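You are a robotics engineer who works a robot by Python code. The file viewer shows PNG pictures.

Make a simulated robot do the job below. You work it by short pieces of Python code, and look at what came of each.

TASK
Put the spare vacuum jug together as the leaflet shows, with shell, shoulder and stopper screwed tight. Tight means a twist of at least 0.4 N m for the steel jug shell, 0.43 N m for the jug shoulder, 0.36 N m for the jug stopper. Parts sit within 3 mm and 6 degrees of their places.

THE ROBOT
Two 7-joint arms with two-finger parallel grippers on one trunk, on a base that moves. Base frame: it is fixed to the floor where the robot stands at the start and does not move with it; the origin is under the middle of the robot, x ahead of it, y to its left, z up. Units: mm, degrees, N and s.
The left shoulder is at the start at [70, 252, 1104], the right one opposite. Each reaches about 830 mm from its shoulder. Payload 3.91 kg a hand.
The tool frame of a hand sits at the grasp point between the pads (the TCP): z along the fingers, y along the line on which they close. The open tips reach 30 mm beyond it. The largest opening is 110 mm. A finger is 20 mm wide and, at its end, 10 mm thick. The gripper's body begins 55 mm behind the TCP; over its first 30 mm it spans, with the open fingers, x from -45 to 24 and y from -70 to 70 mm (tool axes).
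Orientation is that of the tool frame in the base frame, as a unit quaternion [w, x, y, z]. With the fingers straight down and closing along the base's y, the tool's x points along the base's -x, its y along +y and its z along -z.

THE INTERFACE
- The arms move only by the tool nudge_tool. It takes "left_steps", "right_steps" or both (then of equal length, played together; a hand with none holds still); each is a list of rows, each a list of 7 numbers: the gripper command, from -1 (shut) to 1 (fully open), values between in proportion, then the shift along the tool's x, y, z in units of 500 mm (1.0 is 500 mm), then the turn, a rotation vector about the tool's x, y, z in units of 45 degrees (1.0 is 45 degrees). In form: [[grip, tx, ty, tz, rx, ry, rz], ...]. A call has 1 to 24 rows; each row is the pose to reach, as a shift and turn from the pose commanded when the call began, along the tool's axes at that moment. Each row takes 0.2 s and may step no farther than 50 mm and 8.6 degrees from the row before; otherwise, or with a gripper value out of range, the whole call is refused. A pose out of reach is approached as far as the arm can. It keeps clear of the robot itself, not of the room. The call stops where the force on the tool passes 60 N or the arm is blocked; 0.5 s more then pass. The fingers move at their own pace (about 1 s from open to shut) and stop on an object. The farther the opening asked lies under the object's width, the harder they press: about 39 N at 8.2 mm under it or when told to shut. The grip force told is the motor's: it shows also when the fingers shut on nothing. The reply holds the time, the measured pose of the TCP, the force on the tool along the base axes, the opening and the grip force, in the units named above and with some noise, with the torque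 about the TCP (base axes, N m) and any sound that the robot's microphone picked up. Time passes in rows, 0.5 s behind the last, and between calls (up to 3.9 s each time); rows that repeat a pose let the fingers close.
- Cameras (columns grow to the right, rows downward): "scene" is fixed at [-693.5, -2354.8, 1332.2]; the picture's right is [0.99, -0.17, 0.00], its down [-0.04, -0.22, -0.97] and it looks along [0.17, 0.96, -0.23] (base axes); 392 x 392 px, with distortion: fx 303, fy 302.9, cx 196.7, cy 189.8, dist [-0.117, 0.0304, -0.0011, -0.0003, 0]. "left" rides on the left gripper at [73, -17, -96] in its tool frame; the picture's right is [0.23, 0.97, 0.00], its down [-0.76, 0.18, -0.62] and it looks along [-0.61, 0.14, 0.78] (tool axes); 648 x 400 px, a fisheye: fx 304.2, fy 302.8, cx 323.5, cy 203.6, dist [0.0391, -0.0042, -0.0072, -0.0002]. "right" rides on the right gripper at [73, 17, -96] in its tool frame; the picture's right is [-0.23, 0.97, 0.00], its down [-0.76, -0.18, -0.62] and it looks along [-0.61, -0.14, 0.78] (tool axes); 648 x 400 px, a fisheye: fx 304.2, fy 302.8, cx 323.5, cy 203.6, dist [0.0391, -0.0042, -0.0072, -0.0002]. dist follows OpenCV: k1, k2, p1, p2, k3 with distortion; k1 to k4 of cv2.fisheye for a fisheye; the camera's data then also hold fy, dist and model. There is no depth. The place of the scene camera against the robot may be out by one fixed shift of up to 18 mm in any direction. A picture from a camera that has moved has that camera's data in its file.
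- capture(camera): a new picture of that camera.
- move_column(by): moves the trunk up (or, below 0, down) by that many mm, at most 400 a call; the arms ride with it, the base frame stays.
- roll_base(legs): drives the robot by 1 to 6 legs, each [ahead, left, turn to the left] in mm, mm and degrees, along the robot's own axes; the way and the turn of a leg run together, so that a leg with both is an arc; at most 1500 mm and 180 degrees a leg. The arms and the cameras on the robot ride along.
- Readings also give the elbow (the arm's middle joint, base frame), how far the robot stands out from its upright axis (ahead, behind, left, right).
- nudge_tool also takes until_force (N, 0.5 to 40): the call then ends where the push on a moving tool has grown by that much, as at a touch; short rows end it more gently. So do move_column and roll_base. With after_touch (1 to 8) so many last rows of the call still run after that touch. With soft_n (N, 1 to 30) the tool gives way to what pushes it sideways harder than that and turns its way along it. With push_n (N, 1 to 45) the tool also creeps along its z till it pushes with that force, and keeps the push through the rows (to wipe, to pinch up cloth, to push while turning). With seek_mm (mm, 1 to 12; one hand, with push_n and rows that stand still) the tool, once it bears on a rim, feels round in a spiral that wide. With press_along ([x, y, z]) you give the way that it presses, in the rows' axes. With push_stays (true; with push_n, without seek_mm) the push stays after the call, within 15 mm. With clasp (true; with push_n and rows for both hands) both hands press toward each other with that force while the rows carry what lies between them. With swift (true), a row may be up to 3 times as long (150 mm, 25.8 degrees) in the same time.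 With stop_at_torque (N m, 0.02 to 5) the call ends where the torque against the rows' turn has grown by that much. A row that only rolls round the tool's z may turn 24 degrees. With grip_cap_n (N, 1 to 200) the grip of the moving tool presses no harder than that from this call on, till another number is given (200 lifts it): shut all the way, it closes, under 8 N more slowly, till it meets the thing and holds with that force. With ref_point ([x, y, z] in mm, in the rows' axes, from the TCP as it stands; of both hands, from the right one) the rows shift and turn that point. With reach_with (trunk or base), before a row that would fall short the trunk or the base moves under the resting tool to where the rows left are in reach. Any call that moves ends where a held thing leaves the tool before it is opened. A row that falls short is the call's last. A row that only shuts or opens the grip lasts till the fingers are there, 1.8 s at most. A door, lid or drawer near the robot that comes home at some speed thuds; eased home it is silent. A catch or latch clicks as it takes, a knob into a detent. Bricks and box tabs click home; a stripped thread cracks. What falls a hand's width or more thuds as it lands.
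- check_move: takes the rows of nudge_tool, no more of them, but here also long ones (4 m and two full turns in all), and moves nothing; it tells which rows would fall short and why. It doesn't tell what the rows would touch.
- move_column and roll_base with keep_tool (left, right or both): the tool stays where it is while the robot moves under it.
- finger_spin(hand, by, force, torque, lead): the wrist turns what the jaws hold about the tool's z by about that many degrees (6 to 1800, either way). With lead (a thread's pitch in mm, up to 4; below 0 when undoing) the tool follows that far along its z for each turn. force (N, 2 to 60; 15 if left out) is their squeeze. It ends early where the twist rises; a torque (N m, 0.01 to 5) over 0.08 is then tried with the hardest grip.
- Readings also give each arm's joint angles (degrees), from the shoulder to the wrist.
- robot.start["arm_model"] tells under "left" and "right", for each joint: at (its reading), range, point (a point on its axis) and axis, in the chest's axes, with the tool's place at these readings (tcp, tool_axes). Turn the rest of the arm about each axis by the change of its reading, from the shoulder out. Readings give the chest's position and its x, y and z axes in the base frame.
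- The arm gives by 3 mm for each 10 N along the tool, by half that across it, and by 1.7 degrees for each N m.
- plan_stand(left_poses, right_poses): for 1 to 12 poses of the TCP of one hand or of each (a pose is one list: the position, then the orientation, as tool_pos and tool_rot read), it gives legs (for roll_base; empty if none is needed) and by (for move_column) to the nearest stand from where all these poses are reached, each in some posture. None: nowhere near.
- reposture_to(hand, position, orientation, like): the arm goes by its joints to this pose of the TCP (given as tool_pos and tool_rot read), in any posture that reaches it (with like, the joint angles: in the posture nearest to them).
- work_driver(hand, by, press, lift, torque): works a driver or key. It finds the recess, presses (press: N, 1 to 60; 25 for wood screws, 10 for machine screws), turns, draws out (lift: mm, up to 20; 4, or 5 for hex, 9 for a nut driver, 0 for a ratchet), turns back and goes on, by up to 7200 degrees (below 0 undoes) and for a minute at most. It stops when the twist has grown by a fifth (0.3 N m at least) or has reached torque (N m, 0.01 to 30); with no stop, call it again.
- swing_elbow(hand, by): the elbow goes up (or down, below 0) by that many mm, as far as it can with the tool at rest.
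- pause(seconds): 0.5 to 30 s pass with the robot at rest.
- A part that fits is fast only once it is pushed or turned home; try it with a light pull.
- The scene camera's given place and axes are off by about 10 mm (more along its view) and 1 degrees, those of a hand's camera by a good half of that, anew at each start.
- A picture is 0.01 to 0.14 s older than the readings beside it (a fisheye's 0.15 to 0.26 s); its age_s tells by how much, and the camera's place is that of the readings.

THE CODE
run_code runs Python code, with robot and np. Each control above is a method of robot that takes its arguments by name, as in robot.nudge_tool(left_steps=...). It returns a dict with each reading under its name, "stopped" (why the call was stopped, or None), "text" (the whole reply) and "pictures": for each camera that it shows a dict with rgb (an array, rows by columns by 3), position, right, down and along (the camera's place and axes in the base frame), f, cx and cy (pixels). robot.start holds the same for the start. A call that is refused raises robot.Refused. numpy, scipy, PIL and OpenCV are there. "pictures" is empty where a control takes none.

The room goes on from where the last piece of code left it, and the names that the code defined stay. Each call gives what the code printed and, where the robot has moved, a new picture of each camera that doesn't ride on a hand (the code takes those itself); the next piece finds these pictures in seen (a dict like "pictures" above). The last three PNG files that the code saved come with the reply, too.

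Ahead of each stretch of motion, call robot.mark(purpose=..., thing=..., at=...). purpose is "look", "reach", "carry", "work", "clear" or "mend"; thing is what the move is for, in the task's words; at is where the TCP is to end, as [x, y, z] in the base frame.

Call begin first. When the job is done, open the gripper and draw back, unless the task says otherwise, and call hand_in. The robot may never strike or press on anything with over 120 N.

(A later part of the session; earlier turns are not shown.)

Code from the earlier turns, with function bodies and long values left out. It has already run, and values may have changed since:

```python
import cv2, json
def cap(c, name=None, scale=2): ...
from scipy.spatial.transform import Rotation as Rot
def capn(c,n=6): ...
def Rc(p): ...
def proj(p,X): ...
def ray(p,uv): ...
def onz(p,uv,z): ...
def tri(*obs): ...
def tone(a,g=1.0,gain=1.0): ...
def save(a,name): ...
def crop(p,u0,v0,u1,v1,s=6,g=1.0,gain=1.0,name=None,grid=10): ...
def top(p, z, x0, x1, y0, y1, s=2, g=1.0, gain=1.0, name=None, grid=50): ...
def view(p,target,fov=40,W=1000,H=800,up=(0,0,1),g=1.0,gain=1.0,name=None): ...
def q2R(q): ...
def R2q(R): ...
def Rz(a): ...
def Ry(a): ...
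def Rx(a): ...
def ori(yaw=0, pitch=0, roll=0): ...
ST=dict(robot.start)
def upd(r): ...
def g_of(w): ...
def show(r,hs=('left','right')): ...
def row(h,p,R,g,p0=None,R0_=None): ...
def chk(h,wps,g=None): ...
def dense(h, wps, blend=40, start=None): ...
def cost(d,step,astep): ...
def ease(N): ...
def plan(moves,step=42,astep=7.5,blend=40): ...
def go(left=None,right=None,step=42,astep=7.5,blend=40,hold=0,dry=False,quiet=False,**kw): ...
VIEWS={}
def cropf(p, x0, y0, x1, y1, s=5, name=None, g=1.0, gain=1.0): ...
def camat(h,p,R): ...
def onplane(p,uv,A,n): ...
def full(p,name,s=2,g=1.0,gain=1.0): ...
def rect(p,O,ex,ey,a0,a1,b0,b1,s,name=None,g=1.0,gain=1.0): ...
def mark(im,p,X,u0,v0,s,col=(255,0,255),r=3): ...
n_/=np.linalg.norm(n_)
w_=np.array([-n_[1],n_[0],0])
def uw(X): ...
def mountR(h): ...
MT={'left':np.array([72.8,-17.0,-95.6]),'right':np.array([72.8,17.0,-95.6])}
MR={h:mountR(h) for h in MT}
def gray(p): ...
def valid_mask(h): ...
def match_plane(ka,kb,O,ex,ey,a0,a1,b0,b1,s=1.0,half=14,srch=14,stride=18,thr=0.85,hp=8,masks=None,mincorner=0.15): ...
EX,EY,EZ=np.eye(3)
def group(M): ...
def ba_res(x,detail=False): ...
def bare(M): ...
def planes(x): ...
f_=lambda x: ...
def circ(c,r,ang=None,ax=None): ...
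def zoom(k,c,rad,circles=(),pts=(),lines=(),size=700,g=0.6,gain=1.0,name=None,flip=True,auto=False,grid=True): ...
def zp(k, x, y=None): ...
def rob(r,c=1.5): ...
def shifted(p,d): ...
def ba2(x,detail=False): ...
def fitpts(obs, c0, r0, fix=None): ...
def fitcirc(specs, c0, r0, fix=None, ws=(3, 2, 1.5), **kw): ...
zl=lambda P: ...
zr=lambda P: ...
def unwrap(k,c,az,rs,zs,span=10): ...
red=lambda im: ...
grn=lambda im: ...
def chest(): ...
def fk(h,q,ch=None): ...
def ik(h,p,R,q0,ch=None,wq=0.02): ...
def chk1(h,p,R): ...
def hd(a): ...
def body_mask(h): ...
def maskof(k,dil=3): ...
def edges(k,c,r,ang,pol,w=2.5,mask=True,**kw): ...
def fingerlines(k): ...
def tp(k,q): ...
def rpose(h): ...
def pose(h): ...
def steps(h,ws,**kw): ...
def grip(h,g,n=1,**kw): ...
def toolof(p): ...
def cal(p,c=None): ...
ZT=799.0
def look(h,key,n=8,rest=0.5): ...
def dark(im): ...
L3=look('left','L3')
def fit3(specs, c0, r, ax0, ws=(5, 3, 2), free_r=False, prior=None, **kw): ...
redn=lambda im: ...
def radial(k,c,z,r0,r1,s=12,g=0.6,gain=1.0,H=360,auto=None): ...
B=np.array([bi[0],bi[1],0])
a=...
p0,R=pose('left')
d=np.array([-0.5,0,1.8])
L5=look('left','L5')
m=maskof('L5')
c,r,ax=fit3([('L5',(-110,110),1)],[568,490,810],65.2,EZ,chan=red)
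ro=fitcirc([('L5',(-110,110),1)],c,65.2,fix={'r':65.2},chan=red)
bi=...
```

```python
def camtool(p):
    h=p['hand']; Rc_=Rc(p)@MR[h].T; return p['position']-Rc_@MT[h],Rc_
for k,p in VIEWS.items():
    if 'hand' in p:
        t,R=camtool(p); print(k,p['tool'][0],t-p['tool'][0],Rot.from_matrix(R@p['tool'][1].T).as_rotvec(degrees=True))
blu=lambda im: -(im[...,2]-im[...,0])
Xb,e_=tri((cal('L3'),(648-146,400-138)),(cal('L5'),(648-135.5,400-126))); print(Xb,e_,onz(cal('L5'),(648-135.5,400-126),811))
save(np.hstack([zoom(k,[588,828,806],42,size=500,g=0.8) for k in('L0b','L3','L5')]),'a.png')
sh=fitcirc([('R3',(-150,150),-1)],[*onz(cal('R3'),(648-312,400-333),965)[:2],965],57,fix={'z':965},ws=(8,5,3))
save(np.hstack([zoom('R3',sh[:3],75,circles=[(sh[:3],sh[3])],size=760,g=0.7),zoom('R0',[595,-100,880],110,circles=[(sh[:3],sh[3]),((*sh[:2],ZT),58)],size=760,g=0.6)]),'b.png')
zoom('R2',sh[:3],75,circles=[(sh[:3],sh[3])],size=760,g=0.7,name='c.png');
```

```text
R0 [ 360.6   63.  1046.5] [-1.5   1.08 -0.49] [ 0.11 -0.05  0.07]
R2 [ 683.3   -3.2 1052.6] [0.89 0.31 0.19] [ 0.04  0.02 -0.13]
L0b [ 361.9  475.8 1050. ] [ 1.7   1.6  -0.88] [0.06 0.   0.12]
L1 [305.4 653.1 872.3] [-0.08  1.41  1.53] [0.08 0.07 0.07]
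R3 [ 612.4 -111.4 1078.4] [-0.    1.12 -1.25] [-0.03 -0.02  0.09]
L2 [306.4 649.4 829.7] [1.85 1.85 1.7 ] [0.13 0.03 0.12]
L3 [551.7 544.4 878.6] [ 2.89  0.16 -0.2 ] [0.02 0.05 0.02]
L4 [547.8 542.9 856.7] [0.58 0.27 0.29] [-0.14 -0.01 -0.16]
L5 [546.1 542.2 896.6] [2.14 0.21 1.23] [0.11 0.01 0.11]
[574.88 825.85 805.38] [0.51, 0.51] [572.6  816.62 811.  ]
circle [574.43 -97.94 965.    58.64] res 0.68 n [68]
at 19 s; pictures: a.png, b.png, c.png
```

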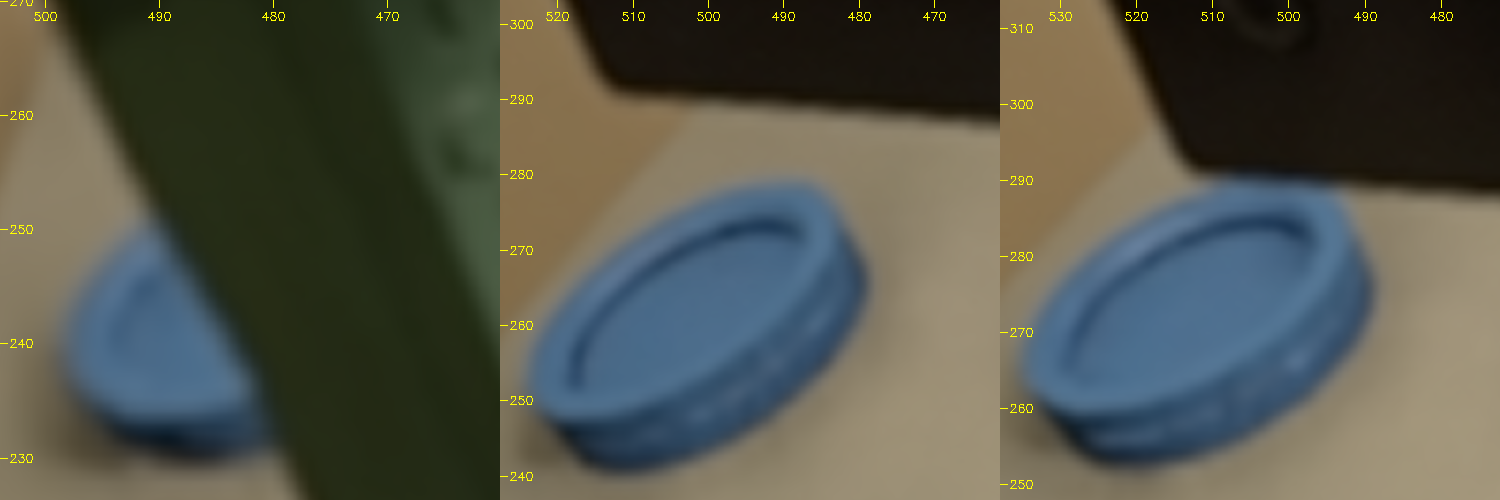

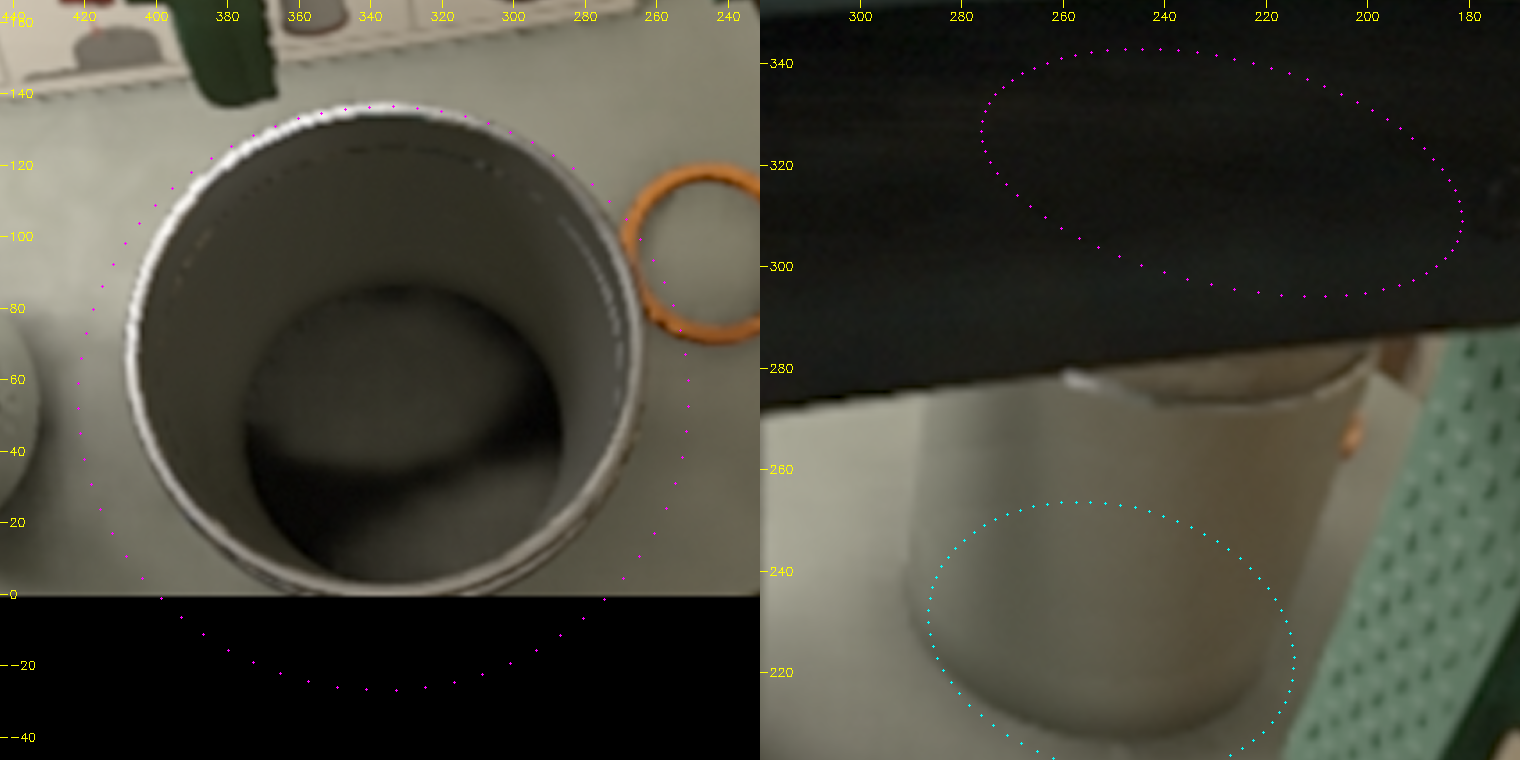

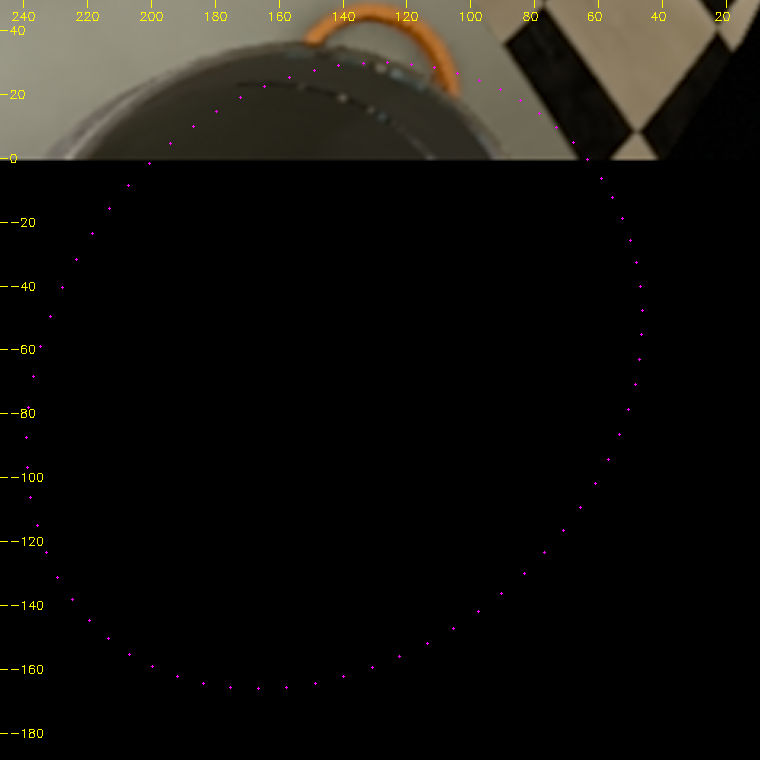

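```python
sh,res=fitpts([('R3',zp('R3',[(390,101),(125,360),(640,335),(200,185),(580,190)])),('R2',zp('R2',[(310,40),(180,85),(420,80),(500,155)])),('R0',zp('R0',[(1150,404),(1240,407),(1330,385)]))],[590,-100,940],55); print(sh,res)
sh=fitcirc([('R3',(-90,90),-1)],sh[:3],sh[3],fix={'z':sh[2]},ws=(3,2))
sb=fitpts([('R0',zp('R0',[(912,600),(960,685),(1040,730),(1130,742),(1220,715),(1265,665)]))],[590,-100,ZT],58,fix={'z':ZT}); print('shell bottom outer',sb)
si=fitpts([('R3',zp('R3',[(400,284),(245,430),(563,430),(290,330),(520,335),(285,545)]))],[590,-100,ZT],55,fix={'z':ZT}); print('shell bottom inner',si)
cu=fitcirc([('L3',(-80,80),1),('L5',(-80,80),1),('L0b',(0,80),1)],[574,822,811],27,chan=blu,ws=(4,3,2))
cb=fitcirc([('L3',(110,250),1),('L5',(110,250),1)],[*cu[:2],ZT],27,chan=blu,ws=(4,3,2),fix={'z':ZT})
save(np.hstack([zoom('R3',sh[:3],70,circles=[(sh[:3],sh[3])],size=760,g=0.7),zoom('R3',[580,48,920],100,size=760,g=0.9)]),'b.png')
save(np.hstack([zoom(k,cu[:3],42,size=500,g=0.8,circles=[(cu[:3],cu[3]),(cb[:3],cb[3])]) for k in('L0b','L3','L5')]),'a.png')
save(np.hstack([zoom('L0b',[580,48,900],130,size=760,g=0.9),zoom('R0',[580,48,880],110,size=760,g=0.8)]),'c.png')
```

```text
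[590.96 -96.3  924.15  62.02] 1.3233823017881576
circle [593.57 -93.62 924.15  59.48] res 0.1 n [58]
shell bottom outer (array([586.51, -95.67, 799.  ,  57.54]), 0.21215289142517335)
shell bottom inner (array([587.7 , -95.51, 799.  ,  53.37]), 0.2910382033385517)
circle [572.96 821.49 811.52  26.97] res 0.15 n [54, 28]
circle [573.26 820.62 799.    25.96] res 0.23 n [47, 47]
at 19 s; pictures: b.png, a.png, c.png
```

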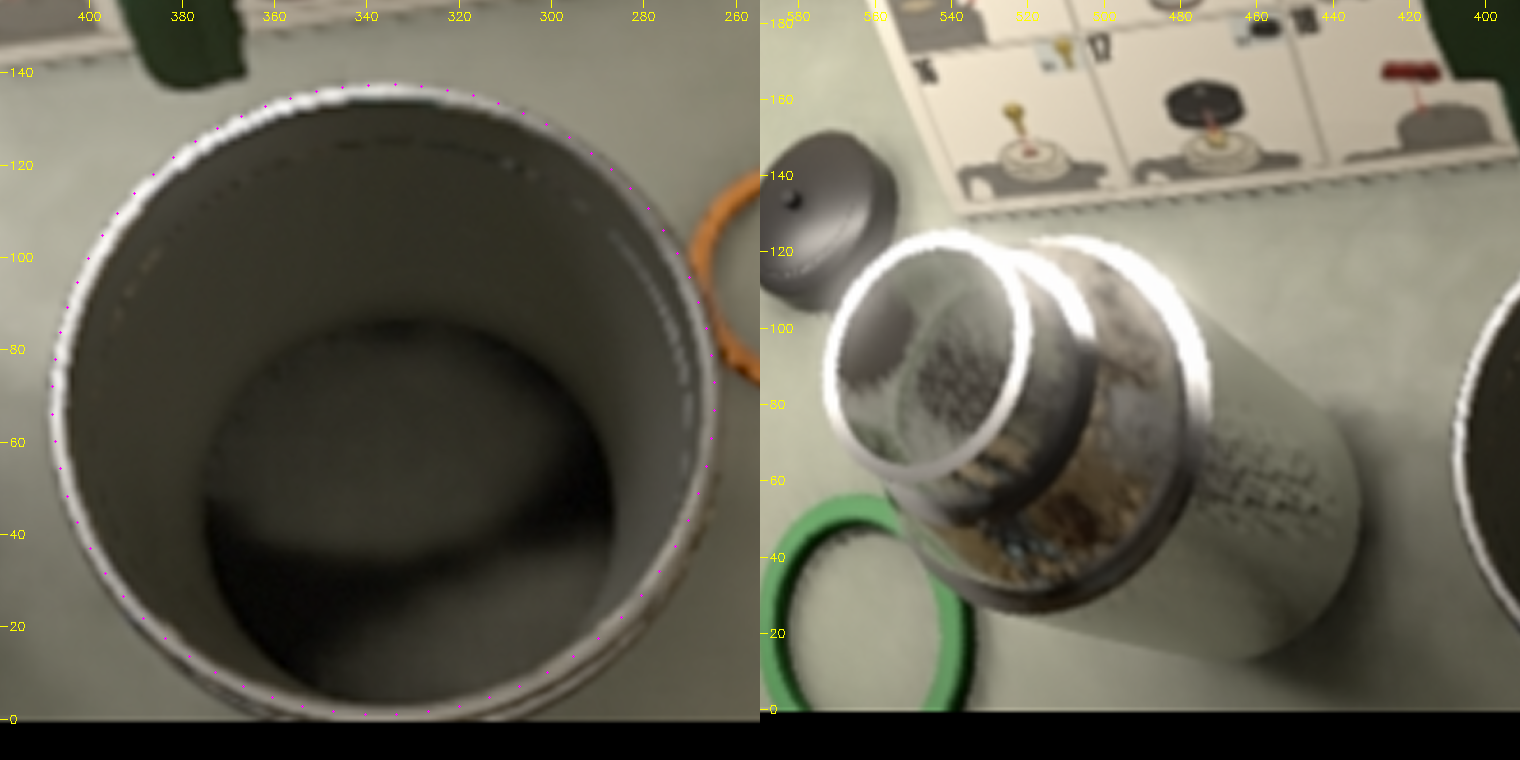

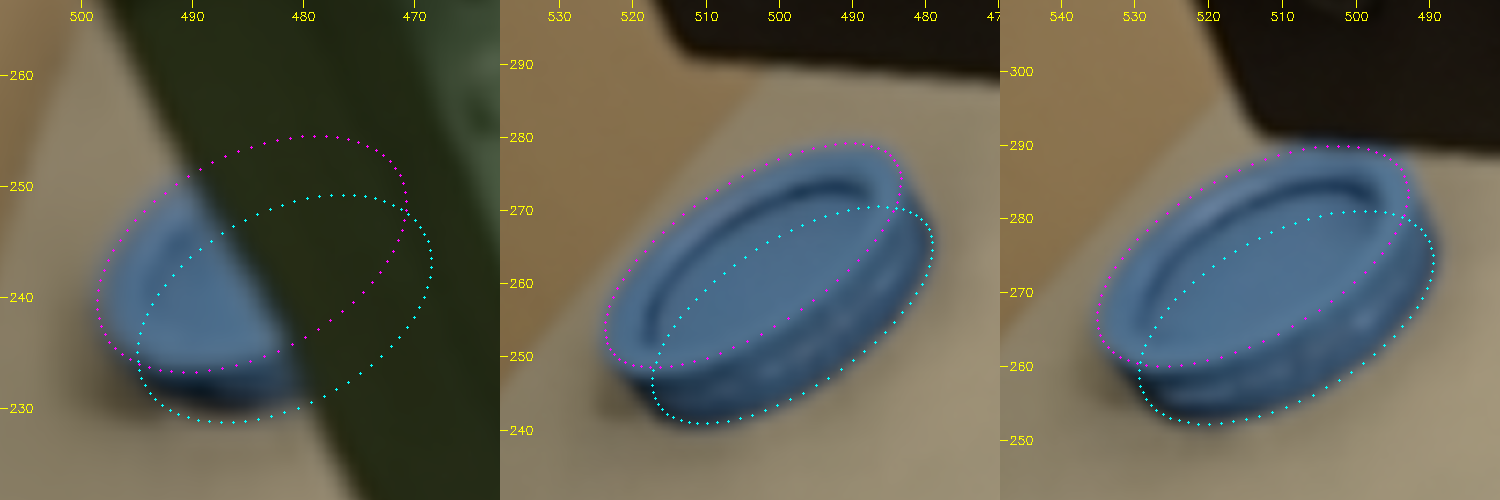

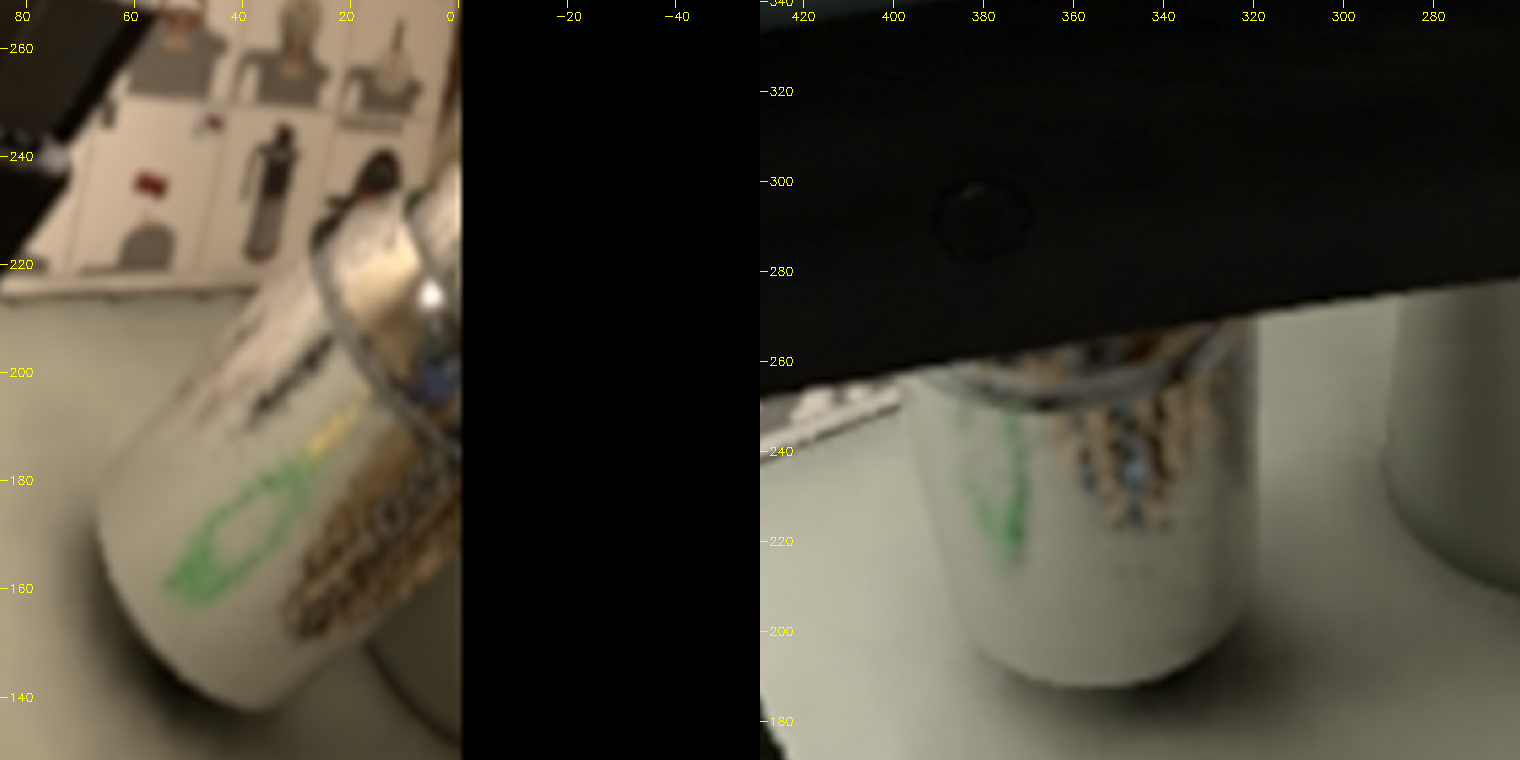

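```python
ims=[]
for z in(935,945,955):
    p=cal('R3'); k_=(p['position'][2]-z)/(p['position'][2]-924.15); c0=p['position']+(np.array([593.57,-93.62,924.15])-p['position'])*k_
    print(z,c0,59.48*k_)
    ims.append((c0,59.48*k_))
save(np.hstack([zoom('R2',[610,-130,945],60,circles=ims,size=800,g=0.7),zoom('R0',[560,-80,925],70,circles=ims+[((587,-95.6,z),57.5) for z in(920,930)],size=800,g=0.6)]),'a.png')
save(radial('R3',ims[1][0][:2],945,35,62,s=24,g=0.7),'b.png')
lt=fitpts([('R3',zp('R3',[(945,229),(823,380),(905,480),(1032,330),(860,275),(1000,430)]))],[580,48,970],28,fix={'z':970}); print(lt)
```

```text
935 [591.02 -94.48 935.  ] 56.91018089074445
945 [588.68 -95.27 945.  ] 54.54168401585454
955 [586.33 -96.06 955.  ] 52.173187140964636
(array([563.22,  72.46, 970.  ,  29.15]), 0.19482415959072874)
at 19 s; pictures: a.png, b.png
```

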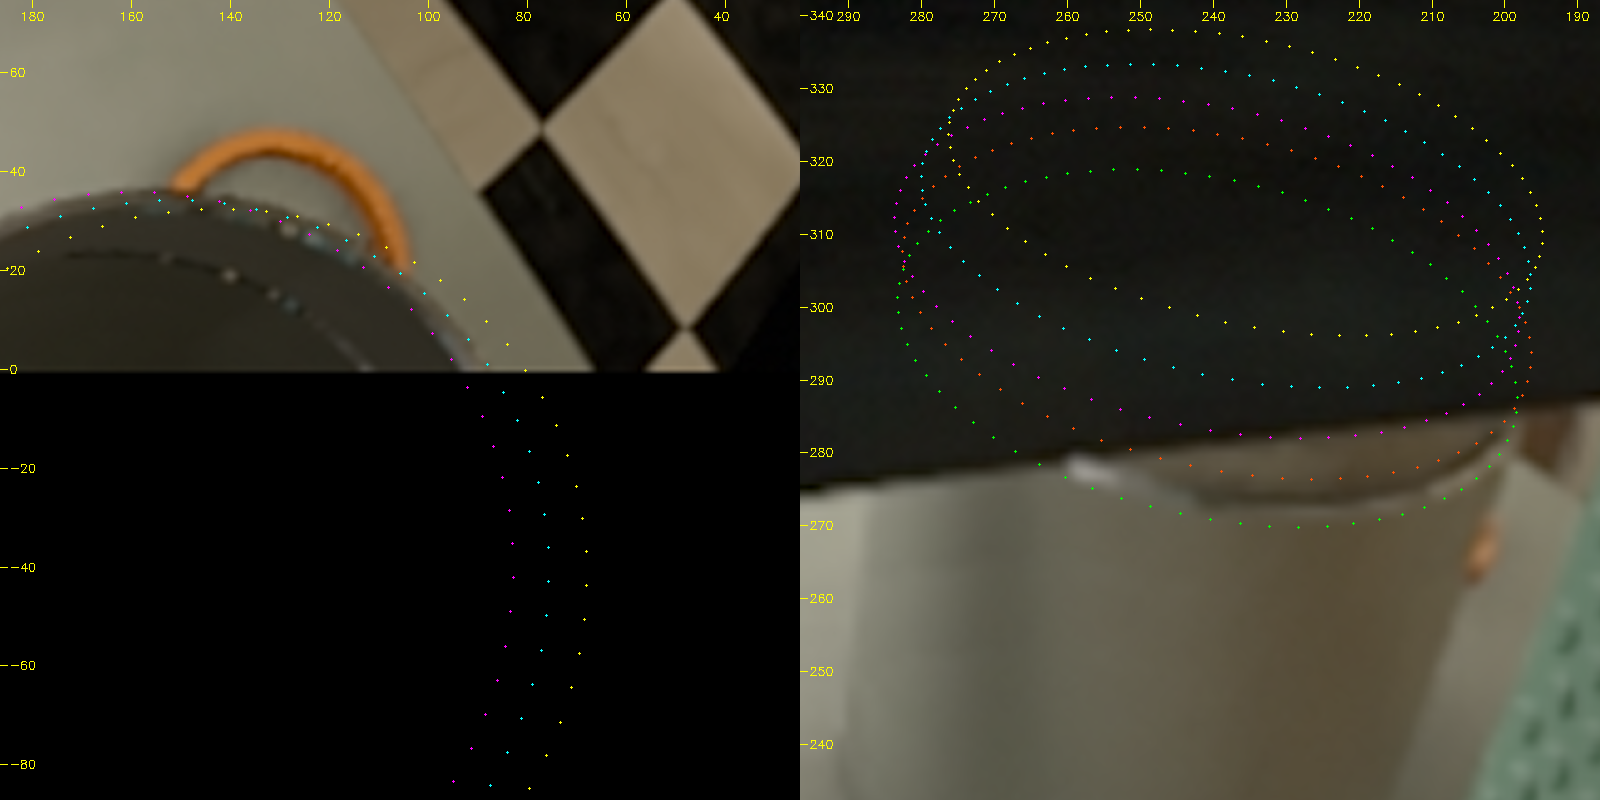

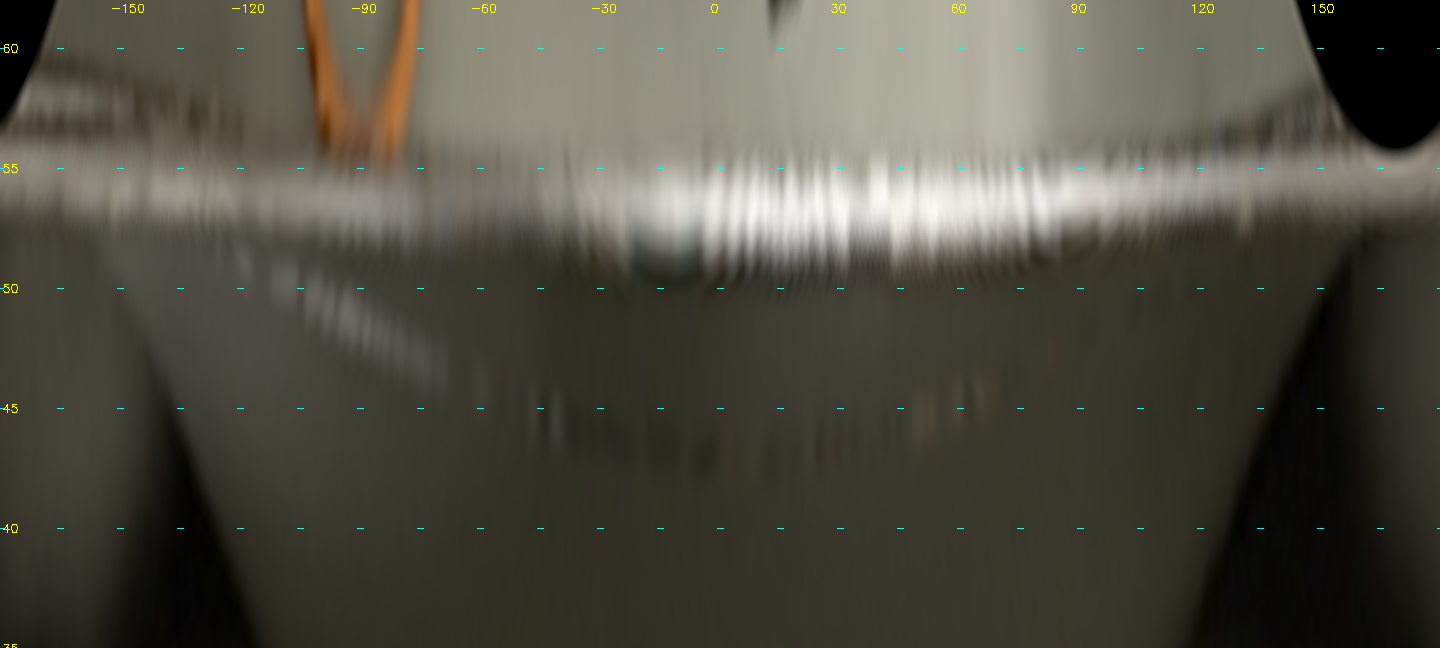

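```python
def leg_to(x,y,th):
    x0,y0,t0=ST['robot x, y, heading']; d=Rz(-t0)[:2,:2]@np.array([x-x0,y-y0]); a=th-t0
    v=Rz(-a/2)[:2,:2]@d/np.sinc(a/360)
    return [float(v[0]),float(v[1]),float(a)]
def UW(u,w,z=0): return u*n_+w*w_+z*EZ
T=UW(170,190); leg=leg_to(T[0],T[1],21.7); print(leg)
robot.mark(purpose='reach',thing='blue liner cushion',at=[573,821,870])
r=upd(robot.roll_base(legs=[leg],keep_tool='both')); show(r); print(r['robot x, y, heading'],r['chest position'],r['stands out'],r['trunk travel left (down, up)'])
```

```text
[135.02764472167635, 223.93419998971558, 21.7]
t 26.6 stopped: stopped in leg 1: the robot was blocked (the scanner: something stands in the base's way); the commanded pose is now the measured one
  left [549.2, 540.7, 897.6] z [0.004, -0.001, -1.0] yaw 19.3 F [0.5, 0.3, 0.7] T [0.01, -0.02, 0.02] open 35.8 gf 0.1 
     q [90.0, 30.8, -48.7, 93.1, 63.9, -113.8, 50.3] elb [290.5, 667.5, 971.2]
  right [611.3, -112.2, 1080.5] z [-0.0, 0.002, -1.0] yaw 19.8 F [-0.2, -0.7, -0.6] T [0.03, 0.0, -0.01] open 59.9 gf 0.0 
     q [129.6, 74.1, -72.5, 105.4, 100.8, -115.3, 30.7] elb [412.9, -303.4, 1130.3]
  >> stops so far: 1
  >> stopped in leg 1: the robot was blocked (the scanner: something stands in the base's way); the commanded pose is now the measured one
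[78.1, 183.7, 16.3] [129.2, 199.4, 1113.3] [605.0, 302.0, 484.0, 633.0] [-368.0, 147.0]
at 27 s; pictures: scene
```

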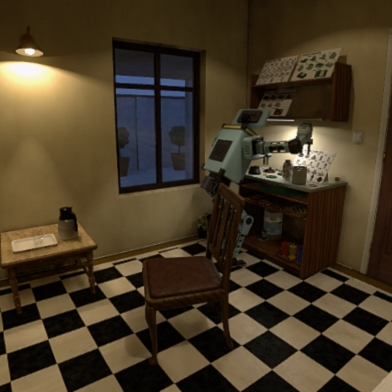

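```python
def ps(**kw):
    a={h+'_poses':[list(map(float,p))+R2q(R) for p,R in v_] for h,v_ in kw.items()}
    r=robot.plan_stand(**a); return r['text'].replace('\n',' | ')
B=np.array([570.3,485.2,0])
print('cushion',chk1('left',[573,821,832],ori(30)))
for y in(200,110,20,-70,-140):
    p=B+54*hd(y+90)+EZ*965; print(y,ps(right=[(p,ori(y))]))
print('orbit',ps(right=[(B+54*hd(y+90)+EZ*965,ori(y)) for y in range(0,360,45)]))
for nm,h,p in(('white','left',(645,740,832)),('spout','left',(655,628,835)),('handle','left',(720,520,832)),('stopper','left',(800,400,850)),('stopper','right',(800,400,850)),('lever','right',(905,244,830)),('lever','left',(905,244,830))):
    print(nm,h,ps(**{h:[(p,ori(20))]}))
```

```text
cushion every row is in reach
200 legs: [[-75.0, 0.0, 0.0], [0.0, 0.0, 30.0]] | by: 0.0
110 legs: [[-75.0, 0.0, 0.0], [0.0, 0.0, 30.0]] | by: 0.0
20 legs: [[-75.0, 0.0, 0.0], [0.0, 0.0, 60.0]] | by: 0.0
-70 legs: [[-75.0, 0.0, 0.0], [0.0, 0.0, 60.0]] | by: 0.0
-140 legs: [[-75.0, 0.0, 0.0], [0.0, 0.0, 60.0]] | by: 0.0
orbit legs: [[-75.0, 0.0, 0.0], [0.0, 0.0, 60.0]] | by: 0.0
white left legs: [[-75.0, 0.0, 0.0], [0.0, 0.0, -30.0]] | by: -100.0
spout left legs: [[0.0, -150.0, 0.0], [0.0, 0.0, -30.0]] | by: -100.0
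handle left legs: [[0.0, -150.0, 0.0], [0.0, 0.0, -30.0]] | by: -100.0
stopper left legs: [[0.0, -150.0, 0.0], [0.0, 0.0, -60.0]] | by: 0.0
stopper right legs: [[0.0, -150.0, 0.0], [0.0, 0.0, 90.0]] | by: 0.0
lever right legs: [[0.0, -150.0, 0.0], [0.0, 0.0, 60.0]] | by: -100.0
lever left legs: [[0.0, -150.0, 0.0], [0.0, 0.0, -60.0]] | by: -100.0
at 27 s; pictures: scene
```

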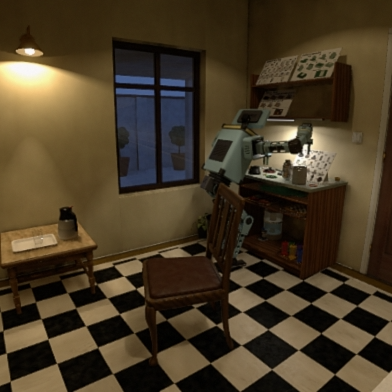

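```python
CU=np.array([573.0,821.2,0]); pg=CU+EZ*(ZT+34+40)
w=[(pg+EZ*25-hd(85)*80,ori(27),g_of(66)),(pg,ori(30),g_of(72))]
go(left=w,dry=True)
robot.mark(purpose='reach',thing='blue liner cushion',at=pg.tolist())
go(left=w)
L6=look('left','L6'); full(L6,'a.png',g=0.7)
cu=fitcirc([('L6',(-90,90),1)],[*CU[:2],811.5],27,chan=blu,ws=(8,4,2),fix={'z':811.5})
zoom('L6',cu[:3],42,size=700,g=0.8,circles=[(cu[:3],cu[3]),((*cu[:2],ZT),cu[3])],name='b.png');
```

```text
9 rows: every row is in reach
t 28.9 stopped: None
  left [573.7, 819.8, 873.2] z [0.0, 0.0, -1.0] yaw 30.0 F [0.6, -0.1, 0.7] T [-0.01, -0.01, 0.02] open 71.8 gf 0.0 
     q [105.7, 35.9, -57.7, 36.6, 64.1, -94.8, 10.0] elb [293.8, 690.9, 1050.4]
  >> left joints allow a turn about the tool's z of: [180.0, -160.0]
  >> stops so far: 1
circle [573.39 823.31 811.5   27.9 ] res 0.07 n [60]
at 29 s; pictures: scene, a.png, b.png
```

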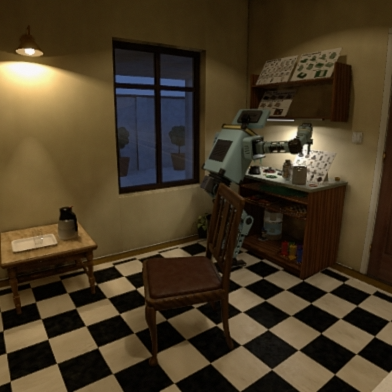

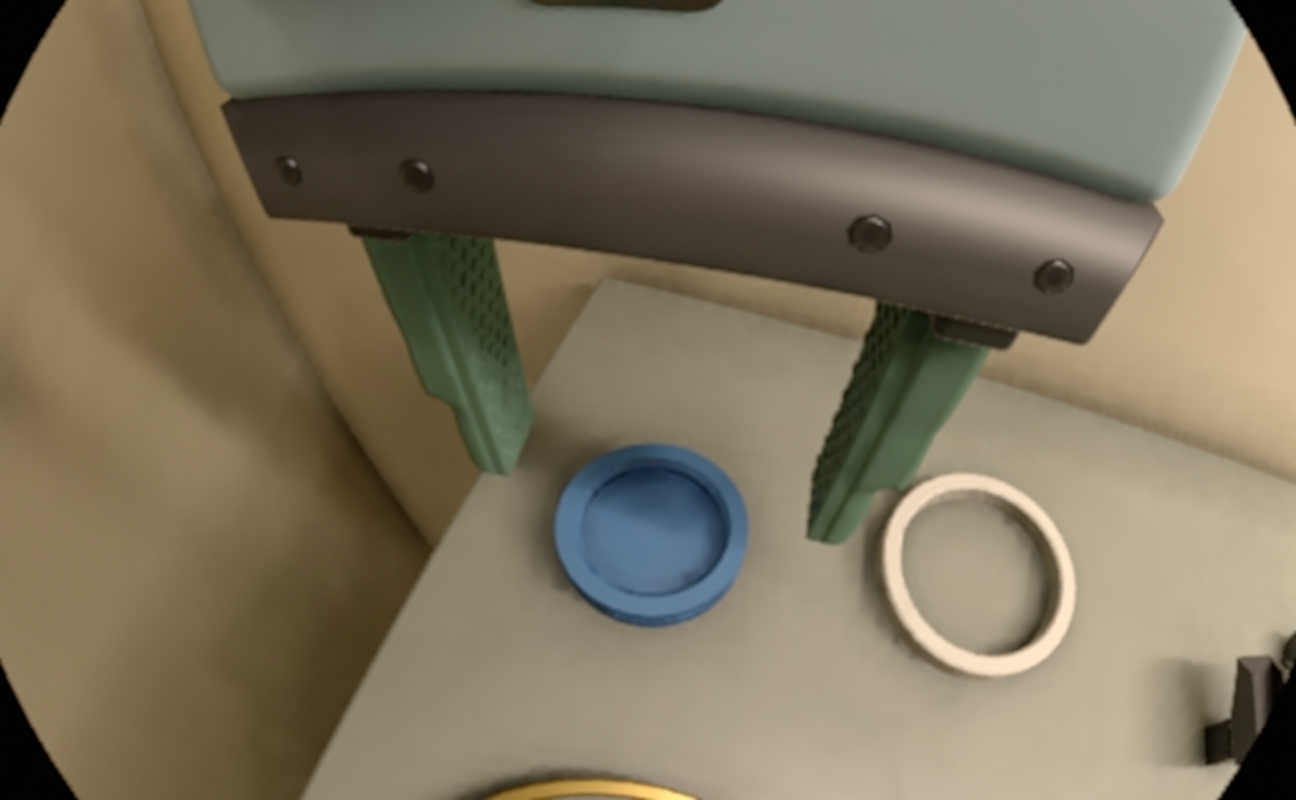

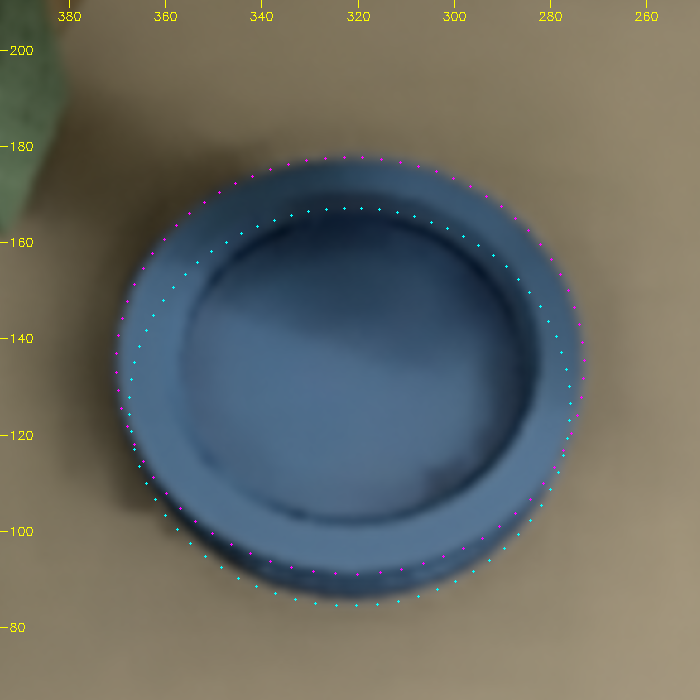

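```python
pg=np.array([573.0,823.0,ZT+34.5])
robot.mark(purpose='reach',thing='blue liner cushion',at=pg.tolist())
go(left=[(pg,ori(30),g_of(66))],step=22)
grip('left',-1,grip_cap_n=22)
p0,R=pose('left')
pt=B+EZ*(814+34.5+22)
w=[(p0+EZ*55,ori(28)),(pt+EZ*15+hd(90)*70,ori(22)),(pt,ori(20))]
go(left=w,dry=True)
robot.mark(purpose='carry',thing='blue liner cushion',at=pt.tolist())
go(left=w)
L7=look('left','L7'); full(L7,'a.png',g=0.7)
```

```text
t 30.2 stopped: None
  left [575.3, 824.0, 832.8] z [-0.002, 0.001, -1.0] yaw 30.0 F [-0.6, 0.2, -0.1] T [0.04, 0.01, 0.04] open 65.8 gf 0.1 
     q [102.9, 34.0, -57.4, 32.1, 63.2, -90.2, 7.7] elb [299.2, 683.8, 1035.8]
  >> left joints allow a turn about the tool's z of: [180.0, -170.0]
  >> stops so far: 1
t 31.1 stopped: None
  left [575.3, 824.4, 832.8] z [-0.002, 0.001, -1.0] yaw 30.0 F [0.3, -1.5, 0.4] T [-0.04, 0.04, 0.01] open 55.2 gf 18.8 
     q [103.0, 33.9, -57.3, 31.9, 63.2, -90.2, 7.6] elb [299.2, 683.8, 1035.8]
  >> left joints allow a turn about the tool's z of: [180.0, -170.0]
  >> stops so far: 1
11 rows: every row is in reach
t 33.7 stopped: None
  left [569.8, 484.2, 874.0] z [0.004, 0.001, -1.0] yaw 19.9 F [0.0, -0.2, 0.0] T [0.0, 0.0, -0.02] open 55.1 gf 23.2 
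     q [97.9, 28.0, -65.4, 89.8, 70.4, -103.0, 59.0] elb [315.2, 653.4, 1002.4]
  >> left joints allow a turn about the tool's z of: [230.0, -120.0]
  >> stops so far: 1
at 34 s; pictures: scene, a.png
```

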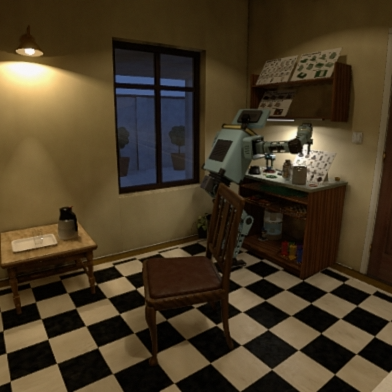

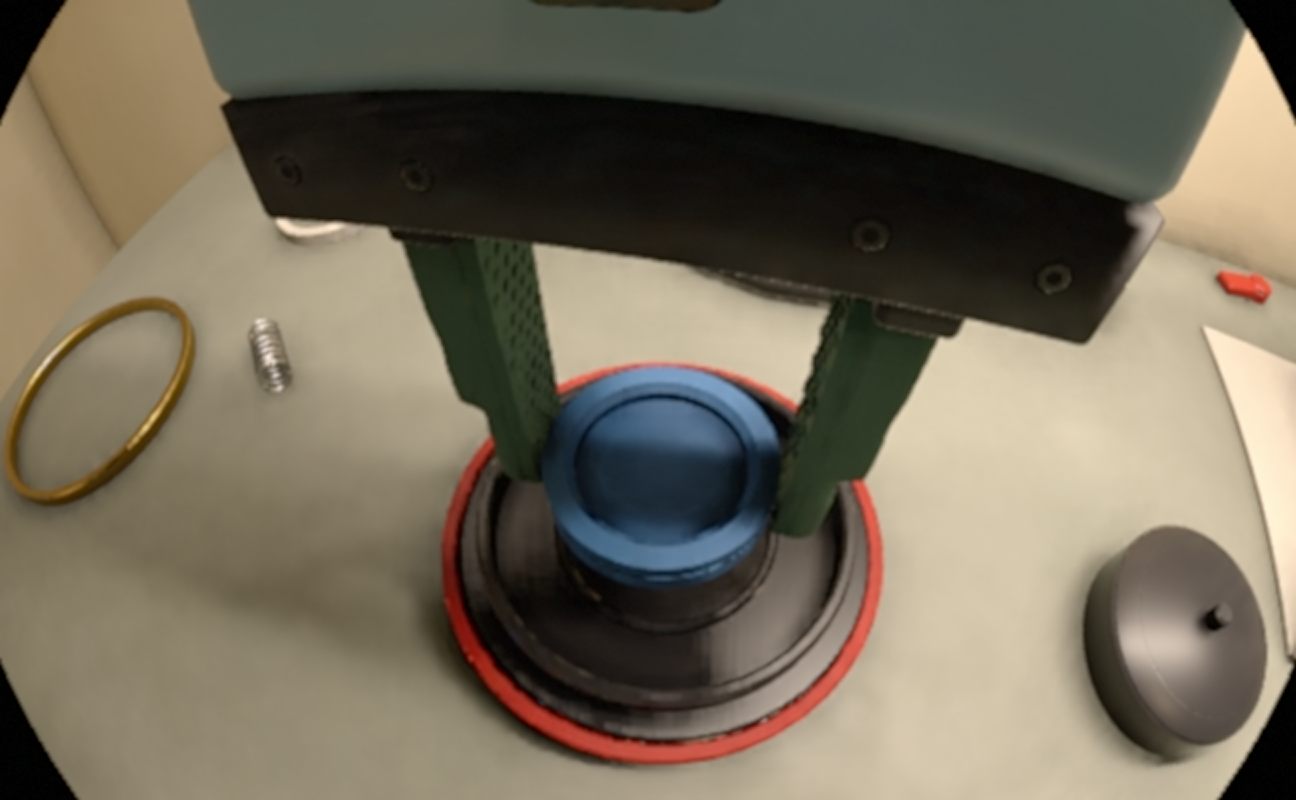

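```python
t,R=toolof(VIEWS['L7'])
cu=fitcirc([('L7',(-60,60),1)],t+R@np.array([0,0,21.5]),27.9,chan=blu,ws=(6,3,2),fix={'z':t[2]-21.5,'r':27.9}); print(R.T@(cu[:3]-t))
cu2=fitcirc([('L7',(-180,180),2)],cu[:3],21,ws=(4,3,2),fix={'z':cu[2]}); print(R.T@(cu2[:3]-t))
m=maskof('L7')*(cv2.dilate((blu(VIEWS['L7']['rgb'])<-12).astype(np.uint8),np.ones((5,5)))==0)
ro=fitcirc([('L7',(-110,110),1)],[*B[:2],809],65.2,fix={'r':65.2},chan=red,mask=m,ws=(5,3,2))
ri=fitcirc([('L7',(70,290),2)],ro[:3]+EZ*1.5,59,fix={'z':ro[2]+1.5},mask=m,ws=(3,2))
bi=fitcirc([('L7',(100,260),2)],ro[:3]+EZ*11,49,fix={'z':ro[2]+11},mask=m,ws=(2,1.5))
rd=fitcirc([('L7',(120,240),2)],ro[:3]+EZ*5,31.7,fix={'z':ro[2]+5,'r':31.9},mask=m,ws=(3,1.5))
zoom('L7',B+EZ*825,70,size=1000,g=0.55,circles=[(g[:3],g[3]) for g in(cu,cu2,ro,ri,bi,rd)],name='b.png');
```

```text
circle [569.88 484.42 852.6   27.9 ] res 0.24 n [34]
[-0.01 -0.25 21.5 ]
circle [570.24 484.05 852.6   21.35] res 0.37 n [92]
[-0.22 -0.72 21.5 ]
circle [572.52 484.56 810.03  65.2 ] res 0.13 n [48]
circle [572.03 483.87 811.53  59.77] res 0.15 n [63]
circle [573.48 483.78 821.03  49.24] res 0.2 n [53]
circle [572.14 484.04 815.03  31.9 ] res 0.3 n [37]
at 34 s; pictures: b.png
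```

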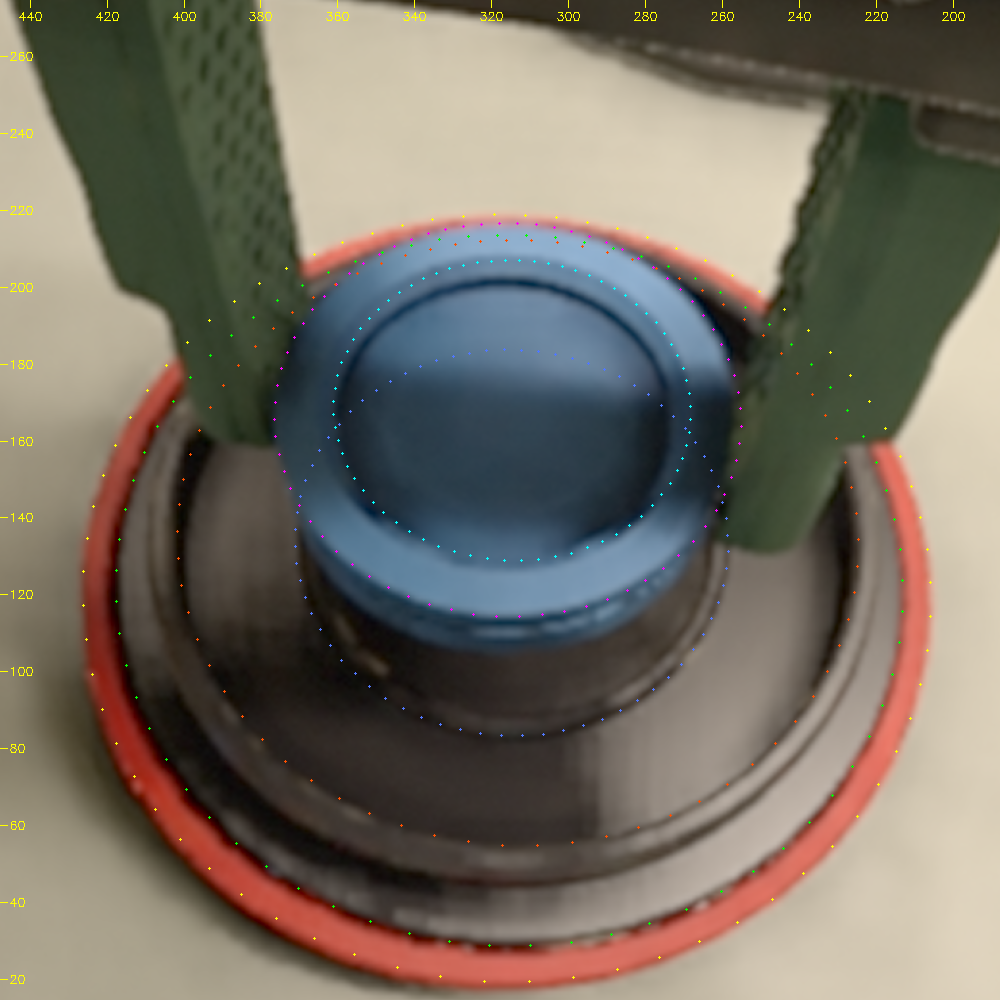

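```python
p0,R=pose('left'); d=np.array([2.3,-0.2,0]); R=ori(20)
robot.mark(purpose='carry',thing='blue liner cushion',at=[572,484,847])
steps('left',[(p0+d*min(1,z/9)-EZ*z,R) for z in(5,10,15,19,22,24,26,28,30,32,34)],until_force=6)
L8=look('left','L8'); t,R=toolof(L8); print(t)
m=maskof('L8')*(cv2.dilate((blu(L8['rgb'])<-12).astype(np.uint8),np.ones((5,5)))==0)
cu=fitcirc([('L8',(-60,60),1)],t+R@np.array([0,0,21.5]),27.9,chan=blu,ws=(6,3,2),fix={'z':t[2]-21.5,'r':27.9}); print(R.T@(cu[:3]-t))
ro=fitcirc([('L8',(-110,110),1)],[572,484,809.5],65.2,fix={'r':65.2},chan=red,mask=m,ws=(5,3,2))
ri=fitcirc([('L8',(70,290),2)],ro[:3]+EZ*1.5,59,fix={'z':ro[2]+1.5},mask=m,ws=(3,2))
zoom('L8',[572,484,820],70,size=1000,g=0.5,circles=[(g[:3],g[3]) for g in(cu,ro,ri)],name='b.png');
```

```text
t 36.5 stopped: stopped in row 9 (left hand): the force on the tool changed by as much as was asked; the commanded pose now lies on the row's line, as far along as the tool got
  left [571.0, 485.0, 849.2] z [-0.004, -0.001, -1.0] yaw 19.9 F [0.5, -0.6, 0.3] T [0.0, -0.02, 0.02] open 55.1 gf 22.5 
     q [95.8, 27.4, -66.3, 88.0, 68.5, -100.9, 57.8] elb [313.1, 649.0, 990.4]
  >> left joints allow a turn about the tool's z of: [230.0, -120.0]
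  >> stops so far: 1
  >> stopped in row 9 (left hand): the force on the tool changed by as much as was asked; the commanded pose now lies on the row's line, as far along as the tool got
[571.  485.  849.2]
circle [570.76 484.99 827.7   27.9 ] res 0.07 n [39]
[ 0.14  0.04 21.5 ]
circle [571.87 485.27 811.02  65.2 ] res 0.15 n [35]
circle [571.06 484.27 812.52  59.6 ] res 0.13 n [57]
at 37 s; pictures: scene, b.png
```

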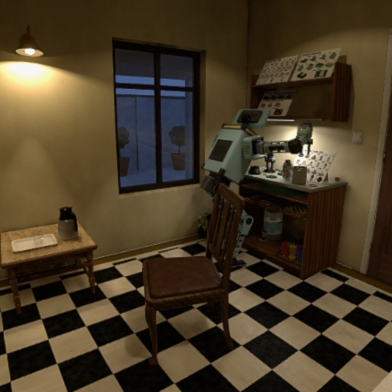

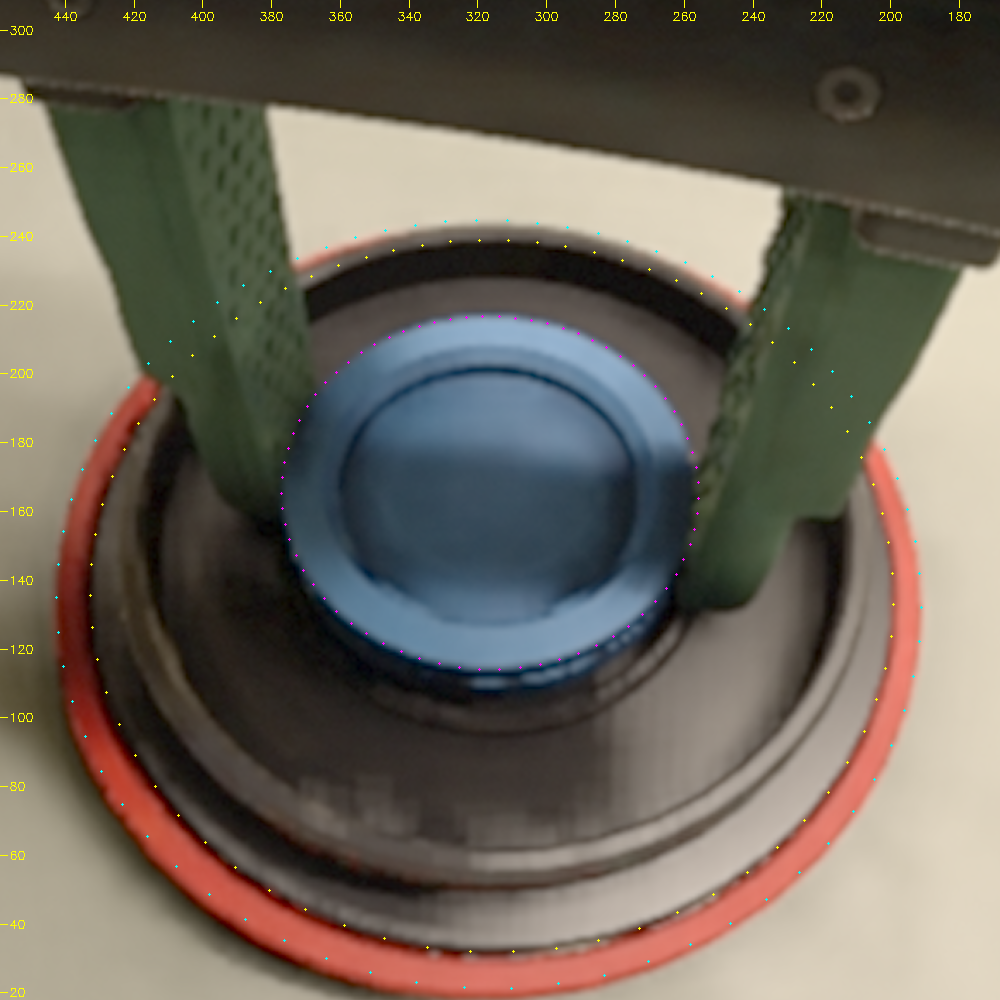

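```python
robot.mark(purpose='work',thing='blue liner cushion',at=[571,485,848])
steps('left',[(None,)]*5,push_n=18)
```

```text
t 38.2 stopped: None
  left [571.0, 484.9, 849.1] z [0.0, 0.0, -1.0] yaw 19.9 F [-3.1, 1.3, 17.3] T [0.04, 0.05, 0.01] open 55.1 gf 23.4 
     q [95.7, 27.4, -66.2, 87.8, 68.3, -100.8, 57.7] elb [313.1, 649.0, 990.4]
  >> left joints allow a turn about the tool's z of: [230.0, -120.0]
  >> stops so far: 1
at 38 s; pictures: scene
```

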